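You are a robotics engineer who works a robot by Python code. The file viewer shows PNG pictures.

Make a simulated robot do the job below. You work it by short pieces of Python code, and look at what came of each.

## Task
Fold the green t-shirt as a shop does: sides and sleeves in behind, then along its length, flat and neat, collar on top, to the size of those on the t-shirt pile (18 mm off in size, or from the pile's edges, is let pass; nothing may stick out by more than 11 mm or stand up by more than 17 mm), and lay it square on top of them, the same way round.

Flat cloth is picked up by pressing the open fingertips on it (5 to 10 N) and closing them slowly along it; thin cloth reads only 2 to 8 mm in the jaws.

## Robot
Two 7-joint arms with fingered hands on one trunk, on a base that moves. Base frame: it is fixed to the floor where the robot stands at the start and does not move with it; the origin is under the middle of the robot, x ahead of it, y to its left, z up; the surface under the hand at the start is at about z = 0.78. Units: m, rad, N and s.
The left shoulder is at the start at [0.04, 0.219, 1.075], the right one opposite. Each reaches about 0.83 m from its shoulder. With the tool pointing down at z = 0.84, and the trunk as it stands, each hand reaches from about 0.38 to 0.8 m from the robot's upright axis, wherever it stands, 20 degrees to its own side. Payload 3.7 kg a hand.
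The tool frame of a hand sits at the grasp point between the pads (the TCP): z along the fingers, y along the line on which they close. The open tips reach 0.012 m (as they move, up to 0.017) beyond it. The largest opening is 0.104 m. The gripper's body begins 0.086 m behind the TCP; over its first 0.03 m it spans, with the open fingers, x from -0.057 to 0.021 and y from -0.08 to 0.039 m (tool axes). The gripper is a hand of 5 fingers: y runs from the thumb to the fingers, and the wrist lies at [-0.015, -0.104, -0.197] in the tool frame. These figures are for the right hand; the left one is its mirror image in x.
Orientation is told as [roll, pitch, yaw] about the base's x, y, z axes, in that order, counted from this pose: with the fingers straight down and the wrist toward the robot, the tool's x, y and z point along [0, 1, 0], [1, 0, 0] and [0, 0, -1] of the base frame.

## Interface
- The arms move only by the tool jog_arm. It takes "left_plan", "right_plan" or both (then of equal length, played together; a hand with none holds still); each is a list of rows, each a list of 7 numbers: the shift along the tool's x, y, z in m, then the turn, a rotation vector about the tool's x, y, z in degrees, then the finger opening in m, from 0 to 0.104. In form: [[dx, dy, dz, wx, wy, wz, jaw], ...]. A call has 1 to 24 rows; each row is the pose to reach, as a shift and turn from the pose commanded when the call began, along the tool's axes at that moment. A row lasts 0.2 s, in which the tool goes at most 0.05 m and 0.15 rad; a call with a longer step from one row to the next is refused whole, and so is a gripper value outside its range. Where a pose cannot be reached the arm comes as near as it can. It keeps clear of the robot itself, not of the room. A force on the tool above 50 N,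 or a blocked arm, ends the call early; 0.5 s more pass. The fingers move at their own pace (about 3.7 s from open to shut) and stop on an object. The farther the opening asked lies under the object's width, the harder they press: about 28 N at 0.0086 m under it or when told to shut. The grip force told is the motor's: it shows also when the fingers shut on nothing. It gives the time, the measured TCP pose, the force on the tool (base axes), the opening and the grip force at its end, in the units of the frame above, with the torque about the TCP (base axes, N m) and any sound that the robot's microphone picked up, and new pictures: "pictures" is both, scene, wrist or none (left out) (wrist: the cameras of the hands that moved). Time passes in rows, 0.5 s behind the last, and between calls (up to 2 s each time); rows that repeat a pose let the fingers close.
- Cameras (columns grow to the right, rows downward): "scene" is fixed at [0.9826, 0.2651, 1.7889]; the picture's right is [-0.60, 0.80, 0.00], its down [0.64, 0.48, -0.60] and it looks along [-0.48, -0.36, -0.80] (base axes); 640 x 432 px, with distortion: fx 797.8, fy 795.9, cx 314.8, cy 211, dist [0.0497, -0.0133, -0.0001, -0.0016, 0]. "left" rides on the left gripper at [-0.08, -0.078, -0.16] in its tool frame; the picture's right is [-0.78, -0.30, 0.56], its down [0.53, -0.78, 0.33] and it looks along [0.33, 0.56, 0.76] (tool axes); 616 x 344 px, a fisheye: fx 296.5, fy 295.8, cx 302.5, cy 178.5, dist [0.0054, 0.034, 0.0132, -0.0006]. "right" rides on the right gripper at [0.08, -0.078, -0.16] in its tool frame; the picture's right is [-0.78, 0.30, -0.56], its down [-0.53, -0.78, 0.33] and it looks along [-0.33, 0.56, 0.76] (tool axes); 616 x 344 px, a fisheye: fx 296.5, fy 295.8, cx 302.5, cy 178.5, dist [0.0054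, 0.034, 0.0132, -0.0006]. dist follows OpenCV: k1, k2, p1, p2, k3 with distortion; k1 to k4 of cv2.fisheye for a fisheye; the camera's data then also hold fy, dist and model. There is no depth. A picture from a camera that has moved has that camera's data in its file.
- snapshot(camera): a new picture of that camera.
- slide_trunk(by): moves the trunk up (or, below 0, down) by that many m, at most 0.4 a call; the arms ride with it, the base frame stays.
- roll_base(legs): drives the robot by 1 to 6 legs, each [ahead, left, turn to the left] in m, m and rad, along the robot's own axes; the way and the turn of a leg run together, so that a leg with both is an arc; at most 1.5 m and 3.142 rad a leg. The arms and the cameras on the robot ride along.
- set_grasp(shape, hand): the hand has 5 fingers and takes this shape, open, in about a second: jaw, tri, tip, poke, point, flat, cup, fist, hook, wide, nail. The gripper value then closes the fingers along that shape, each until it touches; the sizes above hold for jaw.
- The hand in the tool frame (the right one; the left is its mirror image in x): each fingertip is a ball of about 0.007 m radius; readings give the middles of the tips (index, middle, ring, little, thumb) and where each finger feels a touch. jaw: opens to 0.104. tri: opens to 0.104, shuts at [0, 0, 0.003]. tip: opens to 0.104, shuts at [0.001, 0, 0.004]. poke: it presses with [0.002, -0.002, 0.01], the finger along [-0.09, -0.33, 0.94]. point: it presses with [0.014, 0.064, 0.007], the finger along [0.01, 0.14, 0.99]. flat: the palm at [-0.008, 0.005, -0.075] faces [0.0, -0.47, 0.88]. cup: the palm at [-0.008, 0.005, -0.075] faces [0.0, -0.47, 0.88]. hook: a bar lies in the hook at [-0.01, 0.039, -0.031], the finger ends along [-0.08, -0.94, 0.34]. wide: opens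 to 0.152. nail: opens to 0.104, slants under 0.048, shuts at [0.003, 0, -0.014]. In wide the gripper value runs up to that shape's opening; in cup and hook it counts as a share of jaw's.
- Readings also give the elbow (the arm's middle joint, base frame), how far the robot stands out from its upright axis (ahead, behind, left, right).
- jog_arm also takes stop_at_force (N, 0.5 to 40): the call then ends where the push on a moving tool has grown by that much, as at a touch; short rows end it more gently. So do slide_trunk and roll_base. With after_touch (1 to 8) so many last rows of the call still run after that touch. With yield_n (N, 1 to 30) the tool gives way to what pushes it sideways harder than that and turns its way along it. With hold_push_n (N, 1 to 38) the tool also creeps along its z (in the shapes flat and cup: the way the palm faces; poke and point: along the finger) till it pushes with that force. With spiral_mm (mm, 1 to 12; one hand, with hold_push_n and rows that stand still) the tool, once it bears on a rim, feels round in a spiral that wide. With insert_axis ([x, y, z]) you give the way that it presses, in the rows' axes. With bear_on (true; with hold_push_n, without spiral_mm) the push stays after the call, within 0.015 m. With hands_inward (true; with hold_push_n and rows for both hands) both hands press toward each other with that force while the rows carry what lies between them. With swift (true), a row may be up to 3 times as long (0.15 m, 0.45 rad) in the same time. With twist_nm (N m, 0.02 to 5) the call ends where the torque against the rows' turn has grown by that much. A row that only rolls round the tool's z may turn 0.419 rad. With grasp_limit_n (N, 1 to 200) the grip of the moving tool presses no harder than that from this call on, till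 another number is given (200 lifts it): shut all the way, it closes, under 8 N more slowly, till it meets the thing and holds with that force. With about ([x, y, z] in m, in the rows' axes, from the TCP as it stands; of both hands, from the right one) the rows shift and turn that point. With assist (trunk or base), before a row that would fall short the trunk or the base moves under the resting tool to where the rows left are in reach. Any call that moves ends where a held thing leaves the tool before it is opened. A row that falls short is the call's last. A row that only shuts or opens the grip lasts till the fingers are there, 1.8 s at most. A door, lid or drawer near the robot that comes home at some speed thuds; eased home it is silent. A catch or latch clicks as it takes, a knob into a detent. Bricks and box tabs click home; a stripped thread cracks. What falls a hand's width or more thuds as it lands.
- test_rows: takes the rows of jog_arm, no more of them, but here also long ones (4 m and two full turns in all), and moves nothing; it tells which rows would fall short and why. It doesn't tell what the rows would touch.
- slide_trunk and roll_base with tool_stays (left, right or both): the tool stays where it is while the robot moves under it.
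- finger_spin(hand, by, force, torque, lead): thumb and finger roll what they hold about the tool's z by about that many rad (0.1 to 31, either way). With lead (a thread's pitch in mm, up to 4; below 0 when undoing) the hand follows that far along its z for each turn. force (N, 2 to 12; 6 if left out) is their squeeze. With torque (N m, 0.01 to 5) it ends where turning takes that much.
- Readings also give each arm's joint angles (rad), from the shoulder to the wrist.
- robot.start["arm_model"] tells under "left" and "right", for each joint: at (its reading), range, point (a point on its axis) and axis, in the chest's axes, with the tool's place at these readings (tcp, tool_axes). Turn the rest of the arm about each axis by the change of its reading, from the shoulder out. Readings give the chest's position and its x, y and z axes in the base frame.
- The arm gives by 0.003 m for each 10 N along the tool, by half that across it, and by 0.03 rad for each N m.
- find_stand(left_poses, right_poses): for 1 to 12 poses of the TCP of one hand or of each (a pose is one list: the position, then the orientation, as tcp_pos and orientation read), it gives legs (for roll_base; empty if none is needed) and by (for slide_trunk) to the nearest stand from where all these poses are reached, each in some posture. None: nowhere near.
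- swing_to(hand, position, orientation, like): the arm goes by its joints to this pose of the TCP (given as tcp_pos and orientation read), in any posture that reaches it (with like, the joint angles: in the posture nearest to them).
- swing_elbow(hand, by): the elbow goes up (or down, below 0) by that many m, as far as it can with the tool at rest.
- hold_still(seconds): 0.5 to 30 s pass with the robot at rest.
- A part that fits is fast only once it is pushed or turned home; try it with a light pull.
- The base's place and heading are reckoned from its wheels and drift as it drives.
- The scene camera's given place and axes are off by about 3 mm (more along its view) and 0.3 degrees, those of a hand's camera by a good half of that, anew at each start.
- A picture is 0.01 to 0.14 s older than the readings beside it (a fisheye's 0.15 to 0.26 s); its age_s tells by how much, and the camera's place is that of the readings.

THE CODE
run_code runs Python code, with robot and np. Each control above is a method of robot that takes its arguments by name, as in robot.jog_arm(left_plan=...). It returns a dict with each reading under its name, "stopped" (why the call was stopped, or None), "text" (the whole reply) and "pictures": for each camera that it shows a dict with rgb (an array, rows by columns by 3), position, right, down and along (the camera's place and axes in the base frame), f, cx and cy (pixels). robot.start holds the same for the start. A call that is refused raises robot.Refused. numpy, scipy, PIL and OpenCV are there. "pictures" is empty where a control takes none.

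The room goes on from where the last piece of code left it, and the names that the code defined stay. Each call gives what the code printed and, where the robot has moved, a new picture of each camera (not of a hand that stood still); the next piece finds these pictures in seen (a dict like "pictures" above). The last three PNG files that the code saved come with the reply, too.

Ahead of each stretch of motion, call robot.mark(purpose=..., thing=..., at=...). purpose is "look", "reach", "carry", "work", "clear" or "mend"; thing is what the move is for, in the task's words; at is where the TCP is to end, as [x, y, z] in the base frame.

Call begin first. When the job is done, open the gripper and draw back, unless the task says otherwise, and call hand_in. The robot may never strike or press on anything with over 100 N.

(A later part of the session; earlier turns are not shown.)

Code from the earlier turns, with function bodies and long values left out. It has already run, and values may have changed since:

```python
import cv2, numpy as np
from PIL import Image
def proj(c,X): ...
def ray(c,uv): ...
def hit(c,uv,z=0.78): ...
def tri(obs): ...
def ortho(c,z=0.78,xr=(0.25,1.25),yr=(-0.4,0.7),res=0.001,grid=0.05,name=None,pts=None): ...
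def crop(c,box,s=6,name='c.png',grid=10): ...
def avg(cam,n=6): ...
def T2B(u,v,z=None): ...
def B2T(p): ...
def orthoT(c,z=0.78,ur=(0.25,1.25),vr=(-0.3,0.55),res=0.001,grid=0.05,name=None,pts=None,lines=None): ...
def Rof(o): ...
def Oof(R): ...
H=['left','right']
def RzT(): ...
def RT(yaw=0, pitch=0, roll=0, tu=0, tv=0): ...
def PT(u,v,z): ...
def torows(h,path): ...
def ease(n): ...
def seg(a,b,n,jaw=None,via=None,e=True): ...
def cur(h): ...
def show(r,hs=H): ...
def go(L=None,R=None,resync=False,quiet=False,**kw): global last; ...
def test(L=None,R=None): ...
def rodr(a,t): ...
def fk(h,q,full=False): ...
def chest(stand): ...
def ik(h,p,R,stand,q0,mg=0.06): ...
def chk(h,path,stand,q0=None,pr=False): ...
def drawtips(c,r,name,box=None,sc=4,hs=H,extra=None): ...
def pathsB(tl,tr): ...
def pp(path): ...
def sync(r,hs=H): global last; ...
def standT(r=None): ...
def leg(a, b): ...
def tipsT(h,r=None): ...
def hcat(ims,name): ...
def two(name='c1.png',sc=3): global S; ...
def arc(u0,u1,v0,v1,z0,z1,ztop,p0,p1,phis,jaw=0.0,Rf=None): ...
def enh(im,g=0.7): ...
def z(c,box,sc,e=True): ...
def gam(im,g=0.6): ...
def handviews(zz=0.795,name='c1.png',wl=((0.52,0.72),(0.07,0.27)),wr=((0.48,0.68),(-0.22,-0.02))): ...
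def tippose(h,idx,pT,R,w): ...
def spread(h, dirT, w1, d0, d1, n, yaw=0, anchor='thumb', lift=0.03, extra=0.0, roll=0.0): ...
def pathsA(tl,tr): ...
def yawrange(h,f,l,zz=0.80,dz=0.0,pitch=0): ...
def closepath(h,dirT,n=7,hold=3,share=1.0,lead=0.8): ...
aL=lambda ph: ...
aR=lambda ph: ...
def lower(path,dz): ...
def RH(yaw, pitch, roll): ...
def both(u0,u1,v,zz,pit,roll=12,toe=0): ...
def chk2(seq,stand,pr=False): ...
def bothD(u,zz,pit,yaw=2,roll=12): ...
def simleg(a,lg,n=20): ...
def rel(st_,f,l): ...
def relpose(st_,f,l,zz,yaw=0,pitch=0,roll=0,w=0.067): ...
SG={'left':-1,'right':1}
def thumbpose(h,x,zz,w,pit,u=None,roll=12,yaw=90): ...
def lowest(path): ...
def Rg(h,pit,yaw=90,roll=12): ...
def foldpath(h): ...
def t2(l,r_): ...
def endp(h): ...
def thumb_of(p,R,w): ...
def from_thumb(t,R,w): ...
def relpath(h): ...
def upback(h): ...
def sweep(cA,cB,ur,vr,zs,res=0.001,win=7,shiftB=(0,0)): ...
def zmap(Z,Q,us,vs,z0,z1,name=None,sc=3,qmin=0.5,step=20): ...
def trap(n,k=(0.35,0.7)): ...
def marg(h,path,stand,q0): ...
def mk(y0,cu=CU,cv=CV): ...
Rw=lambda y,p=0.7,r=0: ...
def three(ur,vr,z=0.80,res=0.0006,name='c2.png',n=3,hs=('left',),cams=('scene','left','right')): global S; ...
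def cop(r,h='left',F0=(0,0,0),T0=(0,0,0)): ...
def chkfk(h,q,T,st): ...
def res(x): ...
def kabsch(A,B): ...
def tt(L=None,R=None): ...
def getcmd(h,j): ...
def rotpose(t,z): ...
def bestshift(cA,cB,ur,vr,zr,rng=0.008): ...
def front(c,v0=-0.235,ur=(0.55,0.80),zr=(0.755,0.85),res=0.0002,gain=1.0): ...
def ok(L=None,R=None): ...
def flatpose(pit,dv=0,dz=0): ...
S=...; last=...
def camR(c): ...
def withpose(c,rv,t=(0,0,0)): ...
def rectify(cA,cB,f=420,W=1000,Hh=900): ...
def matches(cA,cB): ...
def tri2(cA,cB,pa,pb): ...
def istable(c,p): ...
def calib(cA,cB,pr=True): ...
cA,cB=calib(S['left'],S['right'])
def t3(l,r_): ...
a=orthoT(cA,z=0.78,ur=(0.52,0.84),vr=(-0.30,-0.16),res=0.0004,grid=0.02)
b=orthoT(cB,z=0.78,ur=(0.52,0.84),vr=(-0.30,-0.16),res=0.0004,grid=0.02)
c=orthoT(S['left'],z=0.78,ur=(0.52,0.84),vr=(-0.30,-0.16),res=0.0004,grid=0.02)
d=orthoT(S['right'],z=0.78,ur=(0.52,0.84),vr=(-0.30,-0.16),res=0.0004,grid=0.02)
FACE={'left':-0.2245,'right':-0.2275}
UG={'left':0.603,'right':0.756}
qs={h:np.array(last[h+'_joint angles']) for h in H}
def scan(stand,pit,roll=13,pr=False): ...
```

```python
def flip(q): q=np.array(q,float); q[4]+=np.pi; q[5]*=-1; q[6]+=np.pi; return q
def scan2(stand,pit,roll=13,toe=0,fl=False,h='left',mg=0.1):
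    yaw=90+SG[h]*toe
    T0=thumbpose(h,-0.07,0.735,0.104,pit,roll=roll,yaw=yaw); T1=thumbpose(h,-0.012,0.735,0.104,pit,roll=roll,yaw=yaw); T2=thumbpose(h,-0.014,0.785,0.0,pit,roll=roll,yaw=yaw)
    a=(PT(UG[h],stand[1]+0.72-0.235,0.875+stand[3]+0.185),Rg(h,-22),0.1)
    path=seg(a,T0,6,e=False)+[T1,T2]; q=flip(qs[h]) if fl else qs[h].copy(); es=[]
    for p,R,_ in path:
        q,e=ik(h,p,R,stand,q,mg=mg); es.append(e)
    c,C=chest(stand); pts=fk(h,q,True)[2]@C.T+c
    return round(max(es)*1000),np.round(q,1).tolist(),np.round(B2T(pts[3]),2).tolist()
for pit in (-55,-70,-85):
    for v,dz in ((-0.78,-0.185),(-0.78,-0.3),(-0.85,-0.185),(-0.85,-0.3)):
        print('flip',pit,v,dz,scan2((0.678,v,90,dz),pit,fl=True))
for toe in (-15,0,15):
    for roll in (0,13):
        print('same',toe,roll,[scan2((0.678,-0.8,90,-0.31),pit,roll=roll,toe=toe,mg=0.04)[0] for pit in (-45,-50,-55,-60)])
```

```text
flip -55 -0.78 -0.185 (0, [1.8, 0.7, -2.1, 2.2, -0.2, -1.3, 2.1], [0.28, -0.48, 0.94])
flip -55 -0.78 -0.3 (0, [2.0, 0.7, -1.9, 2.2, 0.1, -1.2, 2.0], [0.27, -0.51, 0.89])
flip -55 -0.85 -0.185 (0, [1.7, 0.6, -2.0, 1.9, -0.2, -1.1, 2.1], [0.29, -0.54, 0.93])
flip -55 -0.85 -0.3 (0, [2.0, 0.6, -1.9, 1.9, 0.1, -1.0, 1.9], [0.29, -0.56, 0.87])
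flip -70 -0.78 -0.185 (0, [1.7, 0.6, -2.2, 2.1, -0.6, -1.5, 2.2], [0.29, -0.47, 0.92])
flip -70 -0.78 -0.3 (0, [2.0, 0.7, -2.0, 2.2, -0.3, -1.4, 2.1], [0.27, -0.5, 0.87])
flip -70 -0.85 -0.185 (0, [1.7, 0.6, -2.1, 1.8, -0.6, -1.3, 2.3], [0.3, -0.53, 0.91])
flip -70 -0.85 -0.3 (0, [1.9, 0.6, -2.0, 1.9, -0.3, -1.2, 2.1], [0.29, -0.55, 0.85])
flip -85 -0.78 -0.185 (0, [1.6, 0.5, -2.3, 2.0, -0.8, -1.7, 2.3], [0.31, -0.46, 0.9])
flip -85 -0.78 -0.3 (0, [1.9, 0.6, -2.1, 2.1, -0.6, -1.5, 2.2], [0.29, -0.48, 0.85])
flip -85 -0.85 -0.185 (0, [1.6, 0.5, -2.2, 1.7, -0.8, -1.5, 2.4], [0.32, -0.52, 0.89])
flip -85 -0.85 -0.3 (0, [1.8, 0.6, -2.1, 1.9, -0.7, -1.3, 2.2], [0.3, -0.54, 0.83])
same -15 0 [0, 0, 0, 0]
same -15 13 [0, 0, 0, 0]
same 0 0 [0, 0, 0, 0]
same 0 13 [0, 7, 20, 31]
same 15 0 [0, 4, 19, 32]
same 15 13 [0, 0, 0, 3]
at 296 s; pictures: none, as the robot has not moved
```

```python
for toe,roll in ((0,0),(-15,13),(15,13),(0,6),(-8,13)):
    for pit in (-55,-70):
        print(toe,roll,pit,scan2((0.678,-0.8,90,-0.31),pit,roll=roll,toe=toe,mg=0.04),scan2((0.678,-0.8,90,-0.185),pit,roll=roll,toe=toe,mg=0.04))
for pit in (-40,-50,-65):
    print(pit,tt([(PT(0.60,-0.21,0.87),Rg('left',pit,roll=13),0.104)]))
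print(last['trunk travel left (down, up)'])
```

```text
0 0 -55 (0, [2.3, 0.4, -2.2, 2.1, -2.8, 1.3, -1.1], [0.34, -0.53, 0.96]) (17, [2.2, 0.1, -2.5, 2.0, -2.8, 1.5, -0.6], [0.43, -0.5, 1.07])
0 0 -70 (16, [2.5, 0.1, -2.5, 2.1, -2.8, 1.5, -0.6], [0.44, -0.55, 1.0]) (39, [2.1, 0.0, -2.5, 2.0, -2.8, 1.8, -0.5], [0.47, -0.48, 1.04])
-15 13 -55 (0, [2.2, 0.4, -2.1, 2.0, -2.8, 1.4, -1.0], [0.34, -0.52, 0.94]) (11, [2.2, 0.1, -2.5, 2.0, -2.8, 1.5, -0.5], [0.43, -0.49, 1.06])
-15 13 -70 (9, [2.4, 0.1, -2.5, 2.1, -2.8, 1.6, -0.5], [0.44, -0.54, 1.0]) (32, [2.1, 0.0, -2.5, 2.0, -2.8, 1.8, -0.5], [0.47, -0.48, 1.04])
15 13 -55 (0, [1.1, 0.6, -0.7, 2.0, -2.8, 0.9, -2.2], [0.28, -0.52, 0.65]) (11, [0.5, 0.2, -0.3, 2.0, -2.8, 0.8, -2.9], [0.4, -0.6, 0.62])
15 13 -70 (11, [0.7, 0.2, -0.2, 2.1, -2.8, 0.7, -2.9], [0.41, -0.55, 0.53]) (17, [0.4, 0.3, -0.3, 2.0, -2.8, 0.4, -3.0], [0.38, -0.63, 0.61])
0 6 -55 (5, [2.6, 0.3, -2.5, 2.1, -2.8, 1.1, -0.6], [0.39, -0.57, 1.01]) (31, [2.3, 0.1, -2.5, 2.1, -2.8, 1.4, -0.6], [0.43, -0.5, 1.08])
0 6 -70 (31, [2.5, 0.1, -2.5, 2.1, -2.8, 1.5, -0.5], [0.43, -0.55, 1.01]) (54, [2.2, 0.0, -2.5, 2.0, -2.8, 1.7, -0.5], [0.47, -0.48, 1.05])
-8 13 -55 (2, [2.5, 0.3, -2.5, 2.1, -2.8, 1.2, -0.6], [0.39, -0.57, 1.01]) (28, [2.2, 0.1, -2.5, 2.1, -2.8, 1.5, -0.5], [0.43, -0.5, 1.07])
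-8 13 -70 (27, [2.5, 0.1, -2.5, 2.1, -2.8, 1.5, -0.5], [0.43, -0.55, 1.01]) (50, [2.1, 0.0, -2.5, 2.0, -2.8, 1.8, -0.5], [0.47, -0.48, 1.05])
-40 every row is in reach
-50 left hand would fall short: row 1 (row 1: joint 5 at its end (1 is at the shoulder); short by 0.004 m and 0.07 rad; another posture of the arm reaches the last pose; with assist the robot looks for a place from which the rows are in reach)
-65 left hand would fall short: row 1 (row 1: joint 5 at its end (1 is at the shoulder); short by 0.013 m and 0.332 rad; another posture of the arm reaches the last pose; with assist the robot looks for a place from which the rows are in reach)
[-0.13, 0.341]
at 299 s; pictures: scene
```

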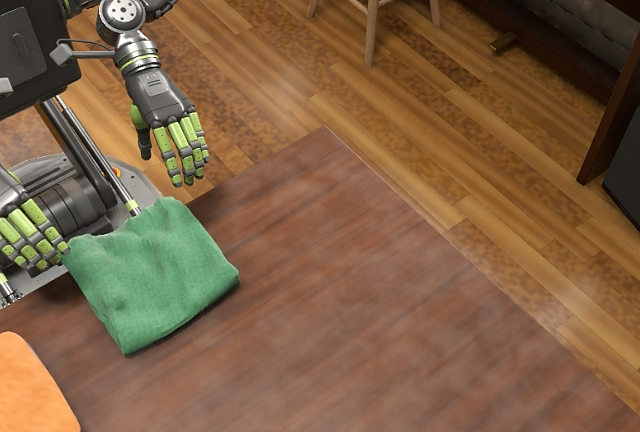

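```python
def scan3(stand,pit,roll,toe,seed,h='left',mg=0.15):
    yaw=90+SG[h]*toe
    T0=thumbpose(h,-0.06,0.738,0.104,pit,roll=roll,yaw=yaw); T1=thumbpose(h,-0.012,0.738,0.104,pit,roll=roll,yaw=yaw); T2=thumbpose(h,-0.014,0.785,0.0,pit,roll=roll,yaw=yaw)
    q=np.array(seed,float); es=[]; Q=[]
    for p,R,_ in [T0,T0,T1,T2]:
        q,e=ik(h,p,R,stand,q,mg=mg); es.append(e); Q.append(q)
    c,C=chest(stand); pts=fk(h,Q[2],True)[2]@C.T+c
    cam=B2T(T2[0]+T2[1]@np.array([-0.08,-0.078,-0.16]))
    return round(max(es[1:])*1000),np.round(Q[2],1).tolist(),'elb',np.round(B2T(pts[3]),2).tolist(),'camu',round(cam[0],3)
sd=[1.1,0.6,-0.7,2.0,-2.6,0.9,-2.2]
for v,dz in ((-0.72,-0.31),(-0.80,-0.31),(-0.80,-0.185)):
    for pit in (-55,-68):
        for toe,roll in ((20,5),(30,0),(40,0),(20,15),(30,10),(10,30)):
            print(v,dz,pit,toe,roll,scan3((0.678,v,90,dz),pit,roll,toe,sd))
```

```text
-0.72 -0.31 -55 20 5 (16, [1.0, 0.5, -0.5, 2.2, -2.7, 1.1, -2.5], 'elb', [0.31, -0.44, 0.62], 'camu', np.float64(0.603))
-0.72 -0.31 -55 30 0 (4, [0.9, 0.5, -0.5, 2.2, -2.7, 1.1, -2.6], 'elb', [0.32, -0.44, 0.6], 'camu', np.float64(0.586))
-0.72 -0.31 -55 40 0 (0, [1.1, 0.8, -0.8, 2.1, -2.5, 0.7, -2.4], 'elb', [0.25, -0.46, 0.67], 'camu', np.float64(0.553))
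-0.72 -0.31 -55 20 15 (0, [1.0, 0.7, -0.7, 2.2, -2.7, 0.9, -2.2], 'elb', [0.27, -0.45, 0.65], 'camu', np.float64(0.572))
-0.72 -0.31 -55 30 10 (0, [1.1, 0.7, -0.7, 2.1, -2.5, 0.8, -2.3], 'elb', [0.26, -0.46, 0.66], 'camu', np.float64(0.555))
-0.72 -0.31 -55 10 30 (0, [0.9, 0.7, -0.6, 2.2, -2.7, 0.8, -2.2], 'elb', [0.26, -0.47, 0.63], 'camu', np.float64(0.558))
-0.72 -0.31 -68 20 5 (34, [0.7, 0.3, -0.3, 2.3, -2.7, 0.9, -2.9], 'elb', [0.37, -0.48, 0.54], 'camu', np.float64(0.602))
-0.72 -0.31 -68 30 0 (22, [0.7, 0.3, -0.3, 2.3, -2.7, 0.9, -2.9], 'elb', [0.36, -0.48, 0.54], 'camu', np.float64(0.584))
-0.72 -0.31 -68 40 0 (5, [0.8, 0.7, -0.5, 2.2, -2.7, 0.6, -2.5], 'elb', [0.27, -0.48, 0.6], 'camu', np.float64(0.55))
-0.72 -0.31 -68 20 15 (15, [0.6, 0.3, -0.3, 2.3, -2.7, 0.8, -2.7], 'elb', [0.36, -0.48, 0.54], 'camu', np.float64(0.571))
-0.72 -0.31 -68 30 10 (6, [0.8, 0.6, -0.5, 2.2, -2.7, 0.6, -2.5], 'elb', [0.28, -0.48, 0.59], 'camu', np.float64(0.553))
-0.72 -0.31 -68 10 30 (7, [0.7, 0.5, -0.4, 2.2, -2.7, 0.6, -2.5], 'elb', [0.31, -0.49, 0.55], 'camu', np.float64(0.558))
-0.8 -0.31 -55 20 5 (12, [1.0, 0.4, -0.5, 1.9, -2.7, 1.0, -2.7], 'elb', [0.35, -0.5, 0.61], 'camu', np.float64(0.603))
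-0.8 -0.31 -55 30 0 (0, [1.1, 0.6, -0.7, 1.9, -2.7, 0.8, -2.5], 'elb', [0.3, -0.5, 0.66], 'camu', np.float64(0.586))
-0.8 -0.31 -55 40 0 (0, [1.2, 0.7, -0.9, 1.8, -2.4, 0.5, -2.6], 'elb', [0.27, -0.51, 0.69], 'camu', np.float64(0.553))
-0.8 -0.31 -55 20 15 (0, [1.1, 0.6, -0.8, 1.9, -2.6, 0.7, -2.4], 'elb', [0.29, -0.51, 0.66], 'camu', np.float64(0.572))
-0.8 -0.31 -55 30 10 (0, [1.2, 0.7, -0.8, 1.8, -2.4, 0.6, -2.5], 'elb', [0.28, -0.51, 0.68], 'camu', np.float64(0.555))
-0.8 -0.31 -55 10 30 (0, [1.1, 0.6, -0.7, 1.8, -2.6, 0.6, -2.3], 'elb', [0.28, -0.52, 0.65], 'camu', np.float64(0.558))
-0.8 -0.31 -68 20 5 (22, [0.8, 0.3, -0.4, 2.0, -2.7, 0.7, -2.9], 'elb', [0.37, -0.53, 0.56], 'camu', np.float64(0.602))
-0.8 -0.31 -68 30 0 (7, [0.8, 0.3, -0.4, 2.0, -2.7, 0.7, -2.9], 'elb', [0.36, -0.53, 0.57], 'camu', np.float64(0.584))
-0.8 -0.31 -68 40 0 (0, [1.0, 0.7, -0.7, 1.9, -2.6, 0.4, -2.5], 'elb', [0.28, -0.53, 0.64], 'camu', np.float64(0.55))
-0.8 -0.31 -68 20 15 (0, [0.8, 0.4, -0.4, 1.9, -2.7, 0.6, -2.7], 'elb', [0.34, -0.53, 0.57], 'camu', np.float64(0.571))
-0.8 -0.31 -68 30 10 (0, [1.0, 0.6, -0.7, 1.9, -2.6, 0.4, -2.5], 'elb', [0.28, -0.53, 0.63], 'camu', np.float64(0.553))
-0.8 -0.31 -68 10 30 (0, [0.8, 0.5, -0.5, 1.9, -2.7, 0.4, -2.5], 'elb', [0.31, -0.54, 0.59], 'camu', np.float64(0.558))
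-0.8 -0.185 -55 20 5 (24, [0.6, 0.4, -0.4, 1.9, -2.7, 0.7, -2.9], 'elb', [0.35, -0.57, 0.66], 'camu', np.float64(0.603))
-0.8 -0.185 -55 30 0 (10, [0.7, 0.4, -0.5, 1.9, -2.7, 0.6, -2.9], 'elb', [0.34, -0.56, 0.67], 'camu', np.float64(0.586))
-0.8 -0.185 -55 40 0 (0, [0.9, 0.7, -0.9, 1.8, -2.6, 0.3, -2.6], 'elb', [0.28, -0.55, 0.74], 'camu', np.float64(0.553))
-0.8 -0.185 -55 20 15 (0, [0.6, 0.4, -0.5, 1.9, -2.6, 0.6, -2.8], 'elb', [0.34, -0.57, 0.67], 'camu', np.float64(0.572))
-0.8 -0.185 -55 30 10 (0, [0.8, 0.6, -0.8, 1.8, -2.6, 0.4, -2.6], 'elb', [0.28, -0.55, 0.72], 'camu', np.float64(0.555))
-0.8 -0.185 -55 10 30 (0, [0.7, 0.5, -0.6, 1.8, -2.6, 0.4, -2.5], 'elb', [0.31, -0.57, 0.68], 'camu', np.float64(0.558))
-0.8 -0.185 -68 20 5 (35, [0.5, 0.4, -0.4, 1.9, -2.7, 0.3, -2.9], 'elb', [0.34, -0.59, 0.65], 'camu', np.float64(0.602))
-0.8 -0.185 -68 30 0 (21, [0.6, 0.5, -0.5, 1.9, -2.7, 0.3, -2.9], 'elb', [0.33, -0.59, 0.65], 'camu', np.float64(0.584))
-0.8 -0.185 -68 40 0 (0, [0.7, 0.6, -0.7, 1.8, -2.7, 0.1, -2.8], 'elb', [0.29, -0.58, 0.68], 'camu', np.float64(0.55))
-0.8 -0.185 -68 20 15 (4, [0.5, 0.4, -0.5, 1.9, -2.7, 0.3, -2.9], 'elb', [0.34, -0.6, 0.64], 'camu', np.float64(0.571))
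-0.8 -0.185 -68 30 10 (0, [0.6, 0.6, -0.6, 1.8, -2.7, 0.2, -2.7], 'elb', [0.3, -0.58, 0.68], 'camu', np.float64(0.553))
-0.8 -0.185 -68 10 30 (0, [0.6, 0.5, -0.5, 1.8, -2.7, 0.1, -2.7], 'elb', [0.32, -0.59, 0.66], 'camu', np.float64(0.558))
at 299 s; pictures: none, as the robot has not moved
```

```python
PIT,TOE,ROLL=-56,20,13
def Re(h,pit=PIT,toe=TOE,roll=ROLL): return RT(yaw=90+SG[h]*toe,pitch=pit,roll=SG[h]*roll)
def tpose(h,du,x,z,w,R=None):
    R=Re(h) if R is None else R
    return (PT(UG[h]+SG[h]*du,FACE[h]+x,z)-R@np.array([0,-(w/2+0.0075),0.0025]),R,w)
print(np.round(RzT().T@Re('left'),2))
stF=(0.678,-0.785,90,-0.305); stS=(0.678,-0.785,90,-0.185)
QT={}
for h in H:
    q=np.array(sd,float)
    for ps in [tpose(h,0,-0.014,0.787,0.01),tpose(h,0,-0.013,0.735,0.104),tpose(h,0.035,-0.075,0.745,0.104)]:
        q,e=ik(h,ps[0],ps[1],stF,q,mg=0.22); print(h,np.round(q,2),round(e*1000,1))
    QT[h]=q
    c,C=chest(stS)
    for t in np.linspace(0,1,6):
        qq=qs[h]*(1-t)+q*t; p,R,pts=fk(h,qq,True); p=c+C@p; R=C@R
        print('   tcp',np.round(B2T(p),3),'fing',np.round(B2T(p+R@[0,0.06,0.004]),3),'thumb',np.round(B2T(p+R@[0,-0.06,0]),3),'cam',np.round(B2T(p+R@[SG[h]*0.08,-0.078,-0.16]),3),'elb',np.round(B2T(c+C@pts[3]),2))
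ps=tpose('left',0,-0.014,0.787,0.01)
for tp_ in [[-0.006,0.012,0.004],[0.011,0.012,0.004],[0.027,0.013,0],[0.042,0.015,-0.012]]: print(np.round(B2T(ps[0]+ps[1]@tp_),4))
```

```text
[[-0.85  0.19  0.49]
 [ 0.51  0.53  0.68]
 [-0.13  0.83 -0.54]]
left [ 0.97  0.58 -0.59  2.05 -2.64  0.86 -2.44] 0.1
left [ 0.91  0.45 -0.51  1.96 -2.64  0.84 -2.6 ] 0.1
left [ 0.83  0.59 -0.41  2.2  -2.57  0.95 -2.53] 0.0
   tcp [ 0.584 -0.316  0.878] fing [ 0.585 -0.259  0.897] thumb [ 0.584 -0.371  0.855] cam [ 0.628 -0.454  1.009] elb [ 0.25 -0.55  1.03]
   tcp [ 0.641 -0.329  0.878] fing [ 0.658 -0.276  0.901] thumb [ 0.626 -0.38   0.852] cam [ 0.647 -0.482  0.999] elb [ 0.26 -0.51  0.98]
   tcp [ 0.675 -0.336  0.892] fing [ 0.699 -0.289  0.922] thumb [ 0.652 -0.381  0.86 ] cam [ 0.645 -0.499  0.995] elb [ 0.27 -0.49  0.92]
   tcp [ 0.678 -0.328  0.912] fing [ 0.703 -0.288  0.949] thumb [ 0.655 -0.366  0.873] cam [ 0.626 -0.499  0.99 ] elb [ 0.28 -0.49  0.86]
   tcp [ 0.646 -0.303  0.925] fing [ 0.667 -0.267  0.968] thumb [ 0.628 -0.337  0.879] cam [ 0.595 -0.484  0.977] elb [ 0.28 -0.5   0.79]
   tcp [ 0.578 -0.27   0.916] fing [ 0.592 -0.236  0.963] thumb [ 0.567 -0.301  0.866] cam [ 0.553 -0.461  0.948] elb [ 0.29 -0.53  0.72]
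right [ 0.99  0.61 -0.6   2.07 -2.64  0.86 -2.41] 0.1
right [ 0.92  0.48 -0.52  1.98 -2.64  0.85 -2.57] 0.1
right [ 0.84  0.62 -0.42  2.22 -2.57  0.95 -2.5 ] 0.0
   tcp [ 0.78  -0.317  0.869] fing [ 0.78  -0.26   0.888] thumb [ 0.78  -0.373  0.847] cam [ 0.734 -0.454  1.   ] elb [ 1.12 -0.53  0.99]
   tcp [ 0.737 -0.322  0.875] fing [ 0.724 -0.268  0.898] thumb [ 0.749 -0.375  0.848] cam [ 0.725 -0.476  0.995] elb [ 1.11 -0.51  0.94]
   tcp [ 0.712 -0.323  0.889] fing [ 0.692 -0.275  0.918] thumb [ 0.73  -0.37   0.856] cam [ 0.73  -0.488  0.992] elb [ 1.1  -0.5   0.89]
   tcp [ 0.709 -0.315  0.905] fing [ 0.687 -0.272  0.941] thumb [ 0.728 -0.356  0.866] cam [ 0.747 -0.489  0.985] elb [ 1.09 -0.5   0.84]
   tcp [ 0.732 -0.297  0.917] fing [ 0.713 -0.259  0.96 ] thumb [ 0.748 -0.332  0.871] cam [ 0.773 -0.48   0.972] elb [ 1.08 -0.51  0.78]
   tcp [ 0.781 -0.273  0.916] fing [ 0.767 -0.239  0.963] thumb [ 0.792 -0.304  0.866] cam [ 0.806 -0.464  0.948] elb [ 1.08 -0.53  0.73]
[ 0.6135 -0.2277  0.8072]
[ 0.599  -0.219   0.8051]
[ 0.5837 -0.2131  0.8061]
[ 0.5654 -0.2126  0.8124]
at 299 s; pictures: none, as the robot has not moved
```

```python
robot.mark(purpose="reach",thing="green t-shirt: corners of the collar end",at=[float(x) for x in PT(0.603,-0.235,0.797)])
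st=standT()
r=robot.roll_base(legs=[leg(st[:3],(0.679,-0.785,90.0))]); sync(r); print(r['stopped'],standT())
for h in H:
    p,R,w=tpose(h,0.035,-0.08,0.745+0.12,0.104)
    r=robot.swing_to(hand=h,position=[float(x) for x in p],orientation=[float(x) for x in Oof(R)],like=[float(x) for x in QT[h]]); sync(r); print(h,r['stopped'])
show(r); print(standT(),r['trunk travel left (down, up)'])
```

```text
None (np.float64(0.6789100510790258), np.float64(-0.7851290801797337), np.float64(90.07206272116402), np.float64(-0.18489999999999995))
left None
right None
t 310.9 stopped None
left T [ 0.578  -0.275   0.9162] cmdT [ 0.578  -0.275   0.9162] rpyT [-13.1 -56.2  70. ] F [0.4, 1.3, -0.1] w 0.0966 gf 0.0
   tipsT [[0.5955, -0.2459, 0.965], [0.5819, -0.2356, 0.9618], [0.5653, -0.2292, 0.9624], [0.5669, -0.3063, 0.8662]] q [1.801, 1.094, -1.665, 2.281, 0.059, -0.651, 1.763]
right T [ 0.7812 -0.2784  0.9153] cmdT [ 0.7812 -0.2784  0.9153] rpyT [ 13.  -56.  109.8] F [0.4, 0.5, 0.0] w 0.099 gf 0.1
   tipsT [[0.7631, -0.2481, 0.9631], [0.7764, -0.2386, 0.9617], [0.7935, -0.2331, 0.9615], [0.7917, -0.3082, 0.8639]] q [1.829, 1.115, -1.693, 2.299, 0.063, -0.654, 1.768]
(np.float64(0.678839126750409), np.float64(-0.7852514310669813), np.float64(90.07206272116402), np.float64(-0.1855)) [-0.13, 0.342]
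at 311 s; pictures: scene, right, left
```

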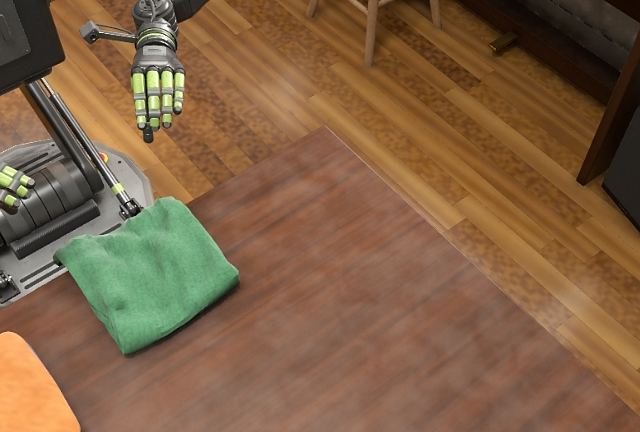

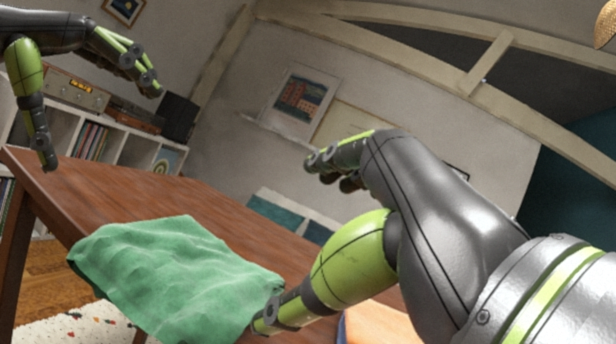

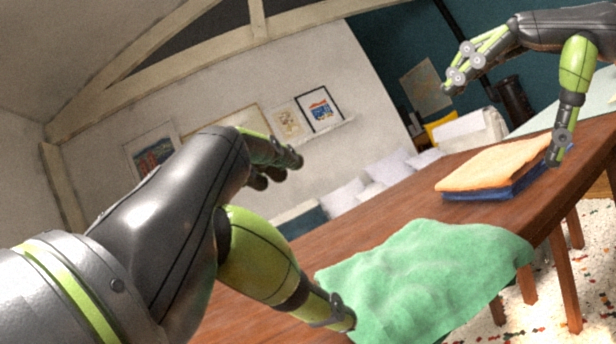

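```python
PIT,TOE,ROLL=-68,8,12
def Re(h,pit=None,toe=None,roll=None):
    return RT(yaw=90+SG[h]*(TOE if toe is None else toe),pitch=PIT if pit is None else pit,roll=SG[h]*(ROLL if roll is None else roll))
print(np.round(RzT().T@Re('left'),2))
def scoop(h):
    return [tpose(h,0.02,-0.07,0.735,0.104),tpose(h,0,-0.013,0.735,0.104),tpose(h,0,-0.02,0.765,0.06),tpose(h,0,-0.014,0.787,0.01),(PT(UG[h],-0.20,0.86),Re(h,-50,4,15),0),(PT(UG[h],-0.17,0.90),Re(h,-30,0,18),0)]
print(tt(scoop('left'),scoop('right')))
qs={h:np.array(last[h+'_joint angles']) for h in H}
for h in H: print(h,chk(h,scoop(h),standT(),qs[h],pr=True))
# placement check in this branch
def place(roll,vL=0.017,vR=-0.137):
    seq=[]
    for u,z,pit in ((0.88,1.08,-10),(0.93,1.0,0),(1.0,0.92,12),(1.075,0.845,25),(1.12,0.85,12)):
        seq.append([(PT(u,v+(u-0.88)*0.035,z),RT(yaw=2,pitch=pit,roll=SG[h]*roll),0) for h,v in (('left',vL),('right',vR))])
    return seq
def chkm(h,path,stand,q0,mg=0.12,pr=False):
    q=np.array(q0); es=[]
    for p,R,*_ in path:
        q,e=ik(h,p,R,stand,q,mg=mg); es.append(round(e*1000))
        if pr:
            c,C=chest(stand); pts=fk(h,q,True)[2]@C.T+c; print('  ',np.round(q,2),round(e*1000),'elbow',np.round(B2T(pts[3]),2),'wrist',np.round(B2T(pts[5]),2))
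    return es
seedF=np.array([1.5,0.5,-1.4,1.7,1.1,-1.5,1.1])
for stand in ((0.68,-0.42,15,0),(0.62,-0.42,25,0),(0.66,-0.42,30,0),(0.6,-0.42,35,0.0),(0.66,-0.42,20,0.08)):
    for roll in (13,20):
        sq=place(roll); print(stand,roll,chkm('left',[s_[0] for s_ in sq],stand,seedF),chkm('right',[s_[1] for s_ in sq],stand,seedF))
```

```text
[[-0.94  0.05  0.33]
 [ 0.33  0.37  0.87]
 [-0.08  0.93 -0.37]]
every row is in reach
   [ 1.35  0.89 -1.76  2.23 -0.72 -1.16  1.99] 0 elbow [ 0.23 -0.53  0.84] wrist [ 0.5  -0.46  0.78]
   [ 1.38  0.76 -1.73  2.01 -0.68 -1.07  2.04] 0 elbow [ 0.25 -0.51  0.84] wrist [ 0.52 -0.41  0.78]
   [ 1.39  0.79 -1.72  2.08 -0.66 -1.1   2.01] 0 elbow [ 0.25 -0.51  0.84] wrist [ 0.52 -0.42  0.79]
   [ 1.39  0.79 -1.73  2.09 -0.66 -1.1   2.01] 0 elbow [ 0.25 -0.51  0.84] wrist [ 0.52 -0.42  0.79]
   [ 1.71  0.75 -1.69  2.    0.09 -0.96  1.79] 0 elbow [ 0.26 -0.5   0.92] wrist [ 0.53 -0.39  0.91]
   [ 1.88  0.64 -1.62  1.7   0.83 -0.91  1.41] 0 elbow [ 0.29 -0.49  0.97] wrist [ 0.53 -0.33  1.01]
left [0, 0, 0, 0, 0, 0]
   [ 1.37  0.89 -1.78  2.25 -0.72 -1.18  1.99] 0 elbow [ 1.13 -0.53  0.84] wrist [ 0.85 -0.47  0.78]
   [ 1.4   0.77 -1.75  2.03 -0.68 -1.09  2.05] 0 elbow [ 1.1  -0.51  0.84] wrist [ 0.83 -0.41  0.78]
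   [ 1.41  0.79 -1.75  2.1  -0.65 -1.12  2.01] 0 elbow [ 1.11 -0.51  0.85] wrist [ 0.83 -0.43  0.79]
   [ 1.41  0.8  -1.75  2.11 -0.66 -1.13  2.01] 0 elbow [ 1.11 -0.51  0.85] wrist [ 0.84 -0.43  0.79]
   [ 1.73  0.76 -1.7   2.    0.09 -0.96  1.8 ] 0 elbow [ 1.1  -0.5   0.93] wrist [ 0.83 -0.39  0.91]
   [ 1.9   0.64 -1.63  1.7   0.84 -0.91  1.41] 0 elbow [ 1.07 -0.49  0.97] wrist [ 0.83 -0.33  1.01]
right [0, 0, 0, 0, 0, 0]
(0.68, -0.42, 15, 0) 13 [0, 0, 0, 0, 0] [21, 6, 0, 0, 0]
(0.68, -0.42, 15, 0) 20 [0, 0, 0, 0, 0] [9, 0, 0, 0, 0]
(0.62, -0.42, 25, 0) 13 [0, 0, 0, 0, 0] [0, 0, 0, 0, 0]
(0.62, -0.42, 25, 0) 20 [0, 0, 0, 0, 0] [0, 0, 0, 0, 0]
(0.66, -0.42, 30, 0) 13 [0, 0, 0, 0, 0] [0, 0, 0, 0, 0]
(0.66, -0.42, 30, 0) 20 [0, 0, 0, 0, 0] [0, 0, 0, 0, 0]
(0.6, -0.42, 35, 0.0) 13 [0, 0, 0, 18, 19] [0, 0, 0, 0, 0]
(0.6, -0.42, 35, 0.0) 20 [0, 0, 0, 23, 25] [0, 0, 0, 0, 0]
(0.66, -0.42, 20, 0.08) 13 [0, 0, 0, 0, 0] [17, 0, 0, 0, 0]
(0.66, -0.42, 20, 0.08) 20 [0, 0, 0, 0, 0] [7, 0, 0, 0, 0]
at 314 s; pictures: scene
```

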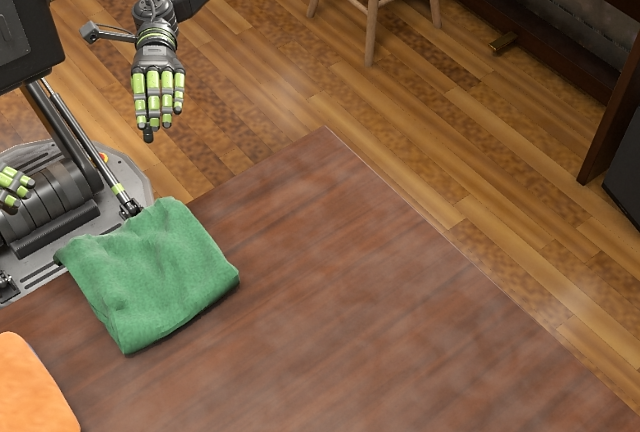

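```python
PL=seg(cur('left'),tpose('left',0.015,-0.072,0.735,0.104),9)
PR=seg(cur('right'),tpose('right',0.015,-0.072,0.735,0.104),9)
if ok(PL,PR):
    robot.mark(purpose="reach",thing="green t-shirt: corners of the collar end",at=[float(x) for x in tpose('left',0,-0.014,0.787,0.01)[0]])
    r=go(PL,PR)
    S={k:avg(k,8) for k in ['left','right']}|{'scene':avg('scene',2)}
    Image.fromarray(np.vstack([front(S['left'],v0=-0.25,zr=(0.71,0.83),gain=0.7),front(S['right'],v0=-0.25,zr=(0.71,0.83),gain=0.6)])).save('c1.png')
    print(B2T(S['left']['position']),B2T(S['right']['position']))
```

```text
t 318.5 stopped None
left T [ 0.5902 -0.2766  0.7905] cmdT [ 0.5903 -0.2766  0.7911] rpyT [-11.9 -67.6  81.8] F [0.0, 1.9, 0.4] w 0.0966 gf 0.0
   tipsT [[0.5999, -0.2545, 0.8448], [0.5844, -0.2469, 0.8429], [0.5668, -0.2446, 0.8436], [0.5872, -0.299, 0.7349]] q [1.255, 0.894, -1.723, 2.265, -0.775, -1.178, 1.958]
right T [ 0.768  -0.2794  0.7916] cmdT [ 0.7687 -0.2796  0.7911] rpyT [ 12.6 -67.9  97.7] F [0.6, 0.8, 0.2] w 0.099 gf 0.0
   tipsT [[0.7581, -0.2564, 0.8455], [0.7732, -0.2498, 0.845], [0.7911, -0.2481, 0.8448], [0.7705, -0.2996, 0.7348]] q [1.278, 0.911, -1.752, 2.279, -0.787, -1.189, 1.981]
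[ 0.6090308 -0.4700015  0.7842   ] [ 0.75152258 -0.47389304  0.7857    ]
at 327 s; pictures: scene, right, left, c1.png
```

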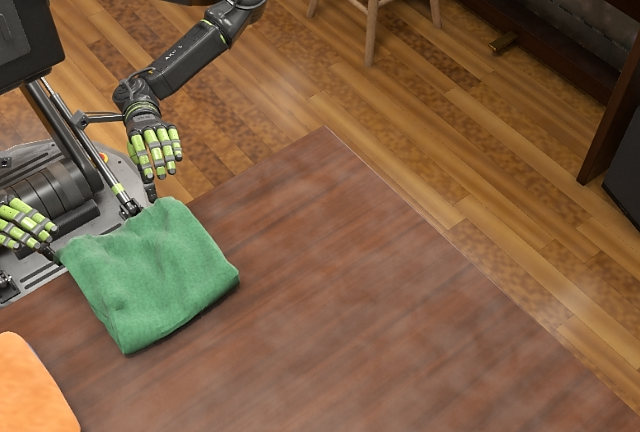

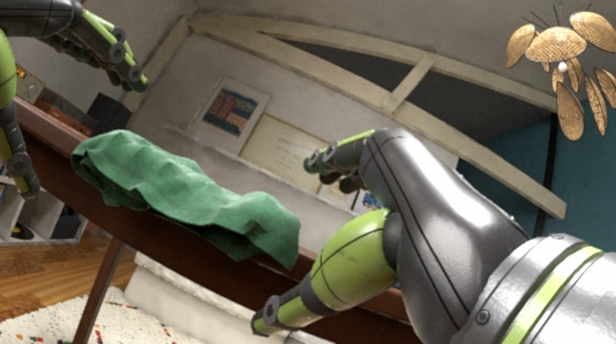

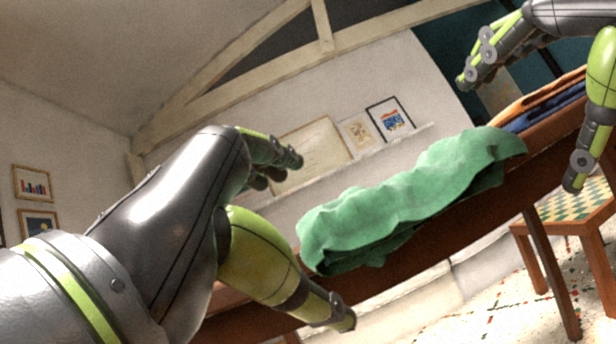

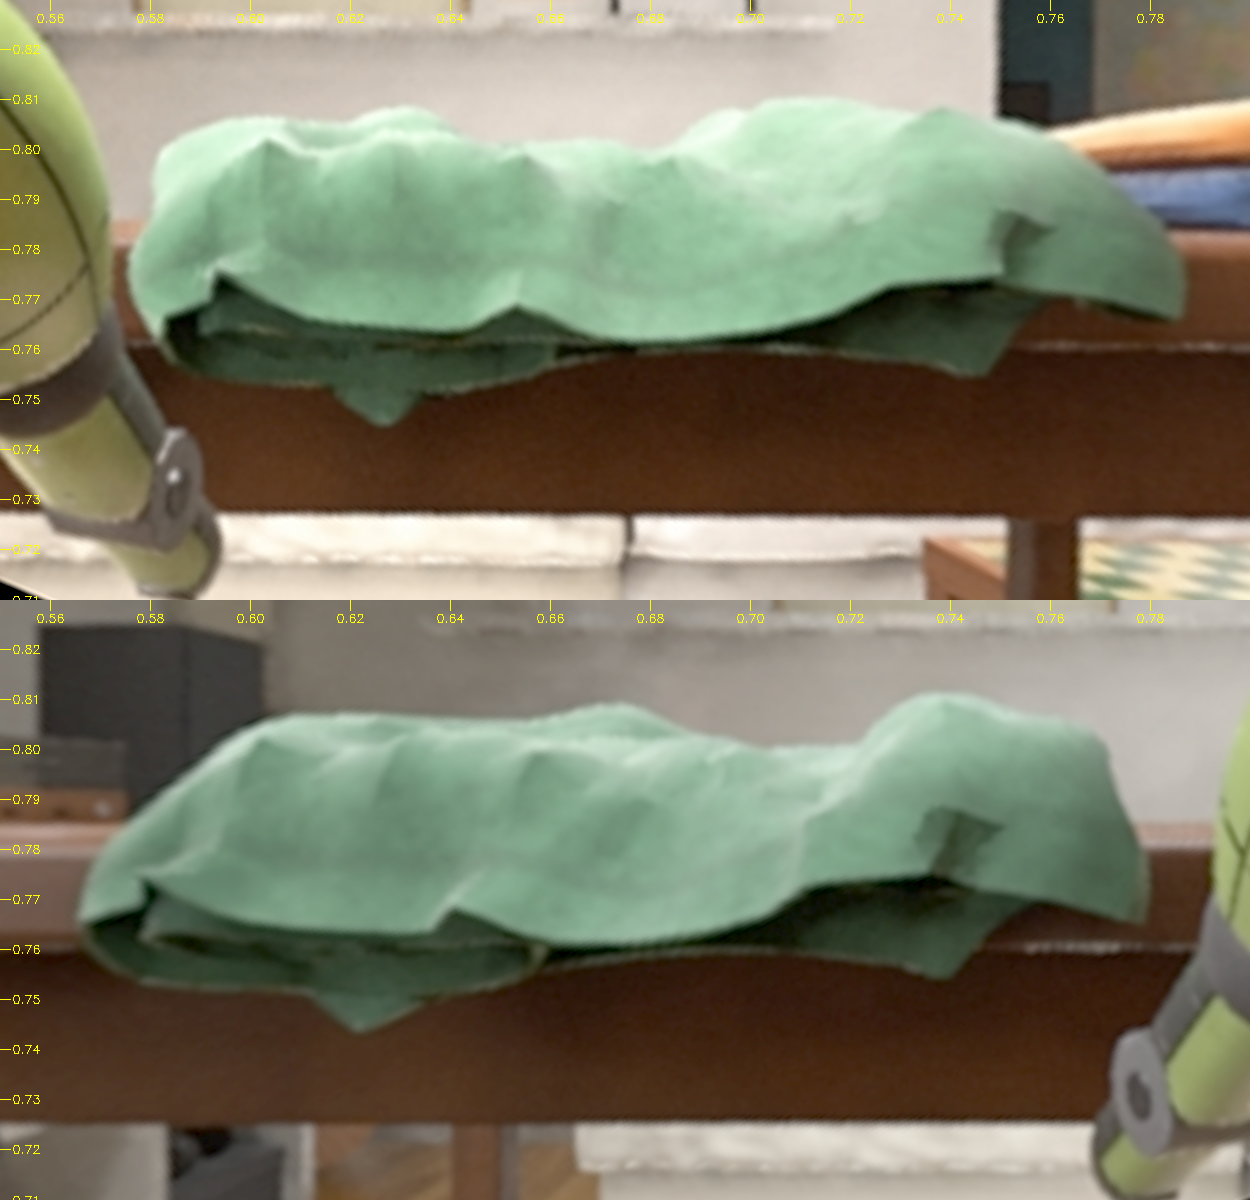

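```python
UG={'left':0.603,'right':0.755}; FACE={'left':-0.2240,'right':-0.2275}
def scoop1(h):
    zl={'left':0.731,'right':0.737}[h]; w0=last[h+'_grip_width']
    out=[tpose(h,0.012,-0.063,0.734,w0),tpose(h,0.008,-0.048,zl,w0),tpose(h,0.004,-0.031,zl,w0),tpose(h,0.001,-0.018,zl+0.001,w0)]
    out=[(p,R,0.104) for p,R,w in out]
    xs=[-0.012,-0.012,-0.014,-0.016,-0.018,-0.020,-0.020,-0.019,-0.018,-0.016,-0.015]
    zs_=np.linspace(zl+0.004,0.784,11)
    for i,(x,z) in enumerate(zip(xs,zs_)):
        w=w0-0.0053*(i+1); p,R,_=tpose(h,0,x,z,w+0.002); out.append((p,R,w))
    return out
PL,PR=scoop1('left'),scoop1('right')
print(lowest(PL))
if ok(PL,PR):
    r=go(PL,PR,grasp_limit_n=18)
    S={k:avg(k,5) for k in ['left','right']}|{'scene':avg('scene',2)}
    hcat([cv2.resize(S['left']['rgb'][90:330,220:460],None,fx=3.5,fy=3.5,interpolation=cv2.INTER_CUBIC),cv2.resize(S['right']['rgb'][90:330,150:390],None,fx=3.5,fy=3.5,interpolation=cv2.INTER_CUBIC)],'c1.png')
    Image.fromarray(np.vstack([front(S['left'],v0=-0.25,zr=(0.74,0.85),gain=0.7),front(S['right'],v0=-0.25,zr=(0.74,0.85),gain=0.6)])).save('c2.png')
```

```text
[[-0.243  0.84  -0.288  0.73 ]
 [-0.228  0.837 -0.273  0.727]
 [-0.211  0.837 -0.256  0.727]
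 [-0.198  0.838 -0.243  0.728]
 [-0.195  0.834 -0.235  0.736]
 [-0.197  0.834 -0.235  0.741]
 [-0.201  0.834 -0.237  0.746]
 [-0.205  0.834 -0.239  0.75 ]
 [-0.209  0.834 -0.241  0.755]
 [-0.213  0.834 -0.243  0.76 ]
 [-0.215  0.834 -0.243  0.765]
 [-0.216  0.834 -0.242  0.77 ]
 [-0.217  0.834 -0.241  0.775]
 [-0.217  0.834 -0.239  0.78 ]
 [-0.218  0.834 -0.238  0.785]]
t 332.3 stopped None
left T [ 0.6034 -0.2303  0.8099] cmdT [ 0.6036 -0.2309  0.8106] rpyT [-12.1 -67.6  81.9] F [0.3, 1.8, 0.6] w 0.0367 gf 0.1
   tipsT [[0.6111, -0.2203, 0.8302], [0.5955, -0.2142, 0.8324], [0.5784, -0.2131, 0.8277], [0.6031, -0.2375, 0.7877]] q [1.344, 0.812, -1.693, 2.126, -0.67, -1.103, 1.977]
right T [ 0.7544 -0.2333  0.8118] cmdT [ 0.7543 -0.234   0.8117] rpyT [ 12.6 -67.9  97.8] F [0.4, 0.2, -0.5] w 0.0381 gf 0.0
   tipsT [[0.746, -0.2233, 0.8332], [0.762, -0.2163, 0.8352], [0.7786, -0.2148, 0.8325], [0.7535, -0.2401, 0.7911]] q [1.354, 0.831, -1.707, 2.142, -0.679, -1.108, 1.99]
at 333 s; pictures: scene, right, left, c1.png, c2.png
```

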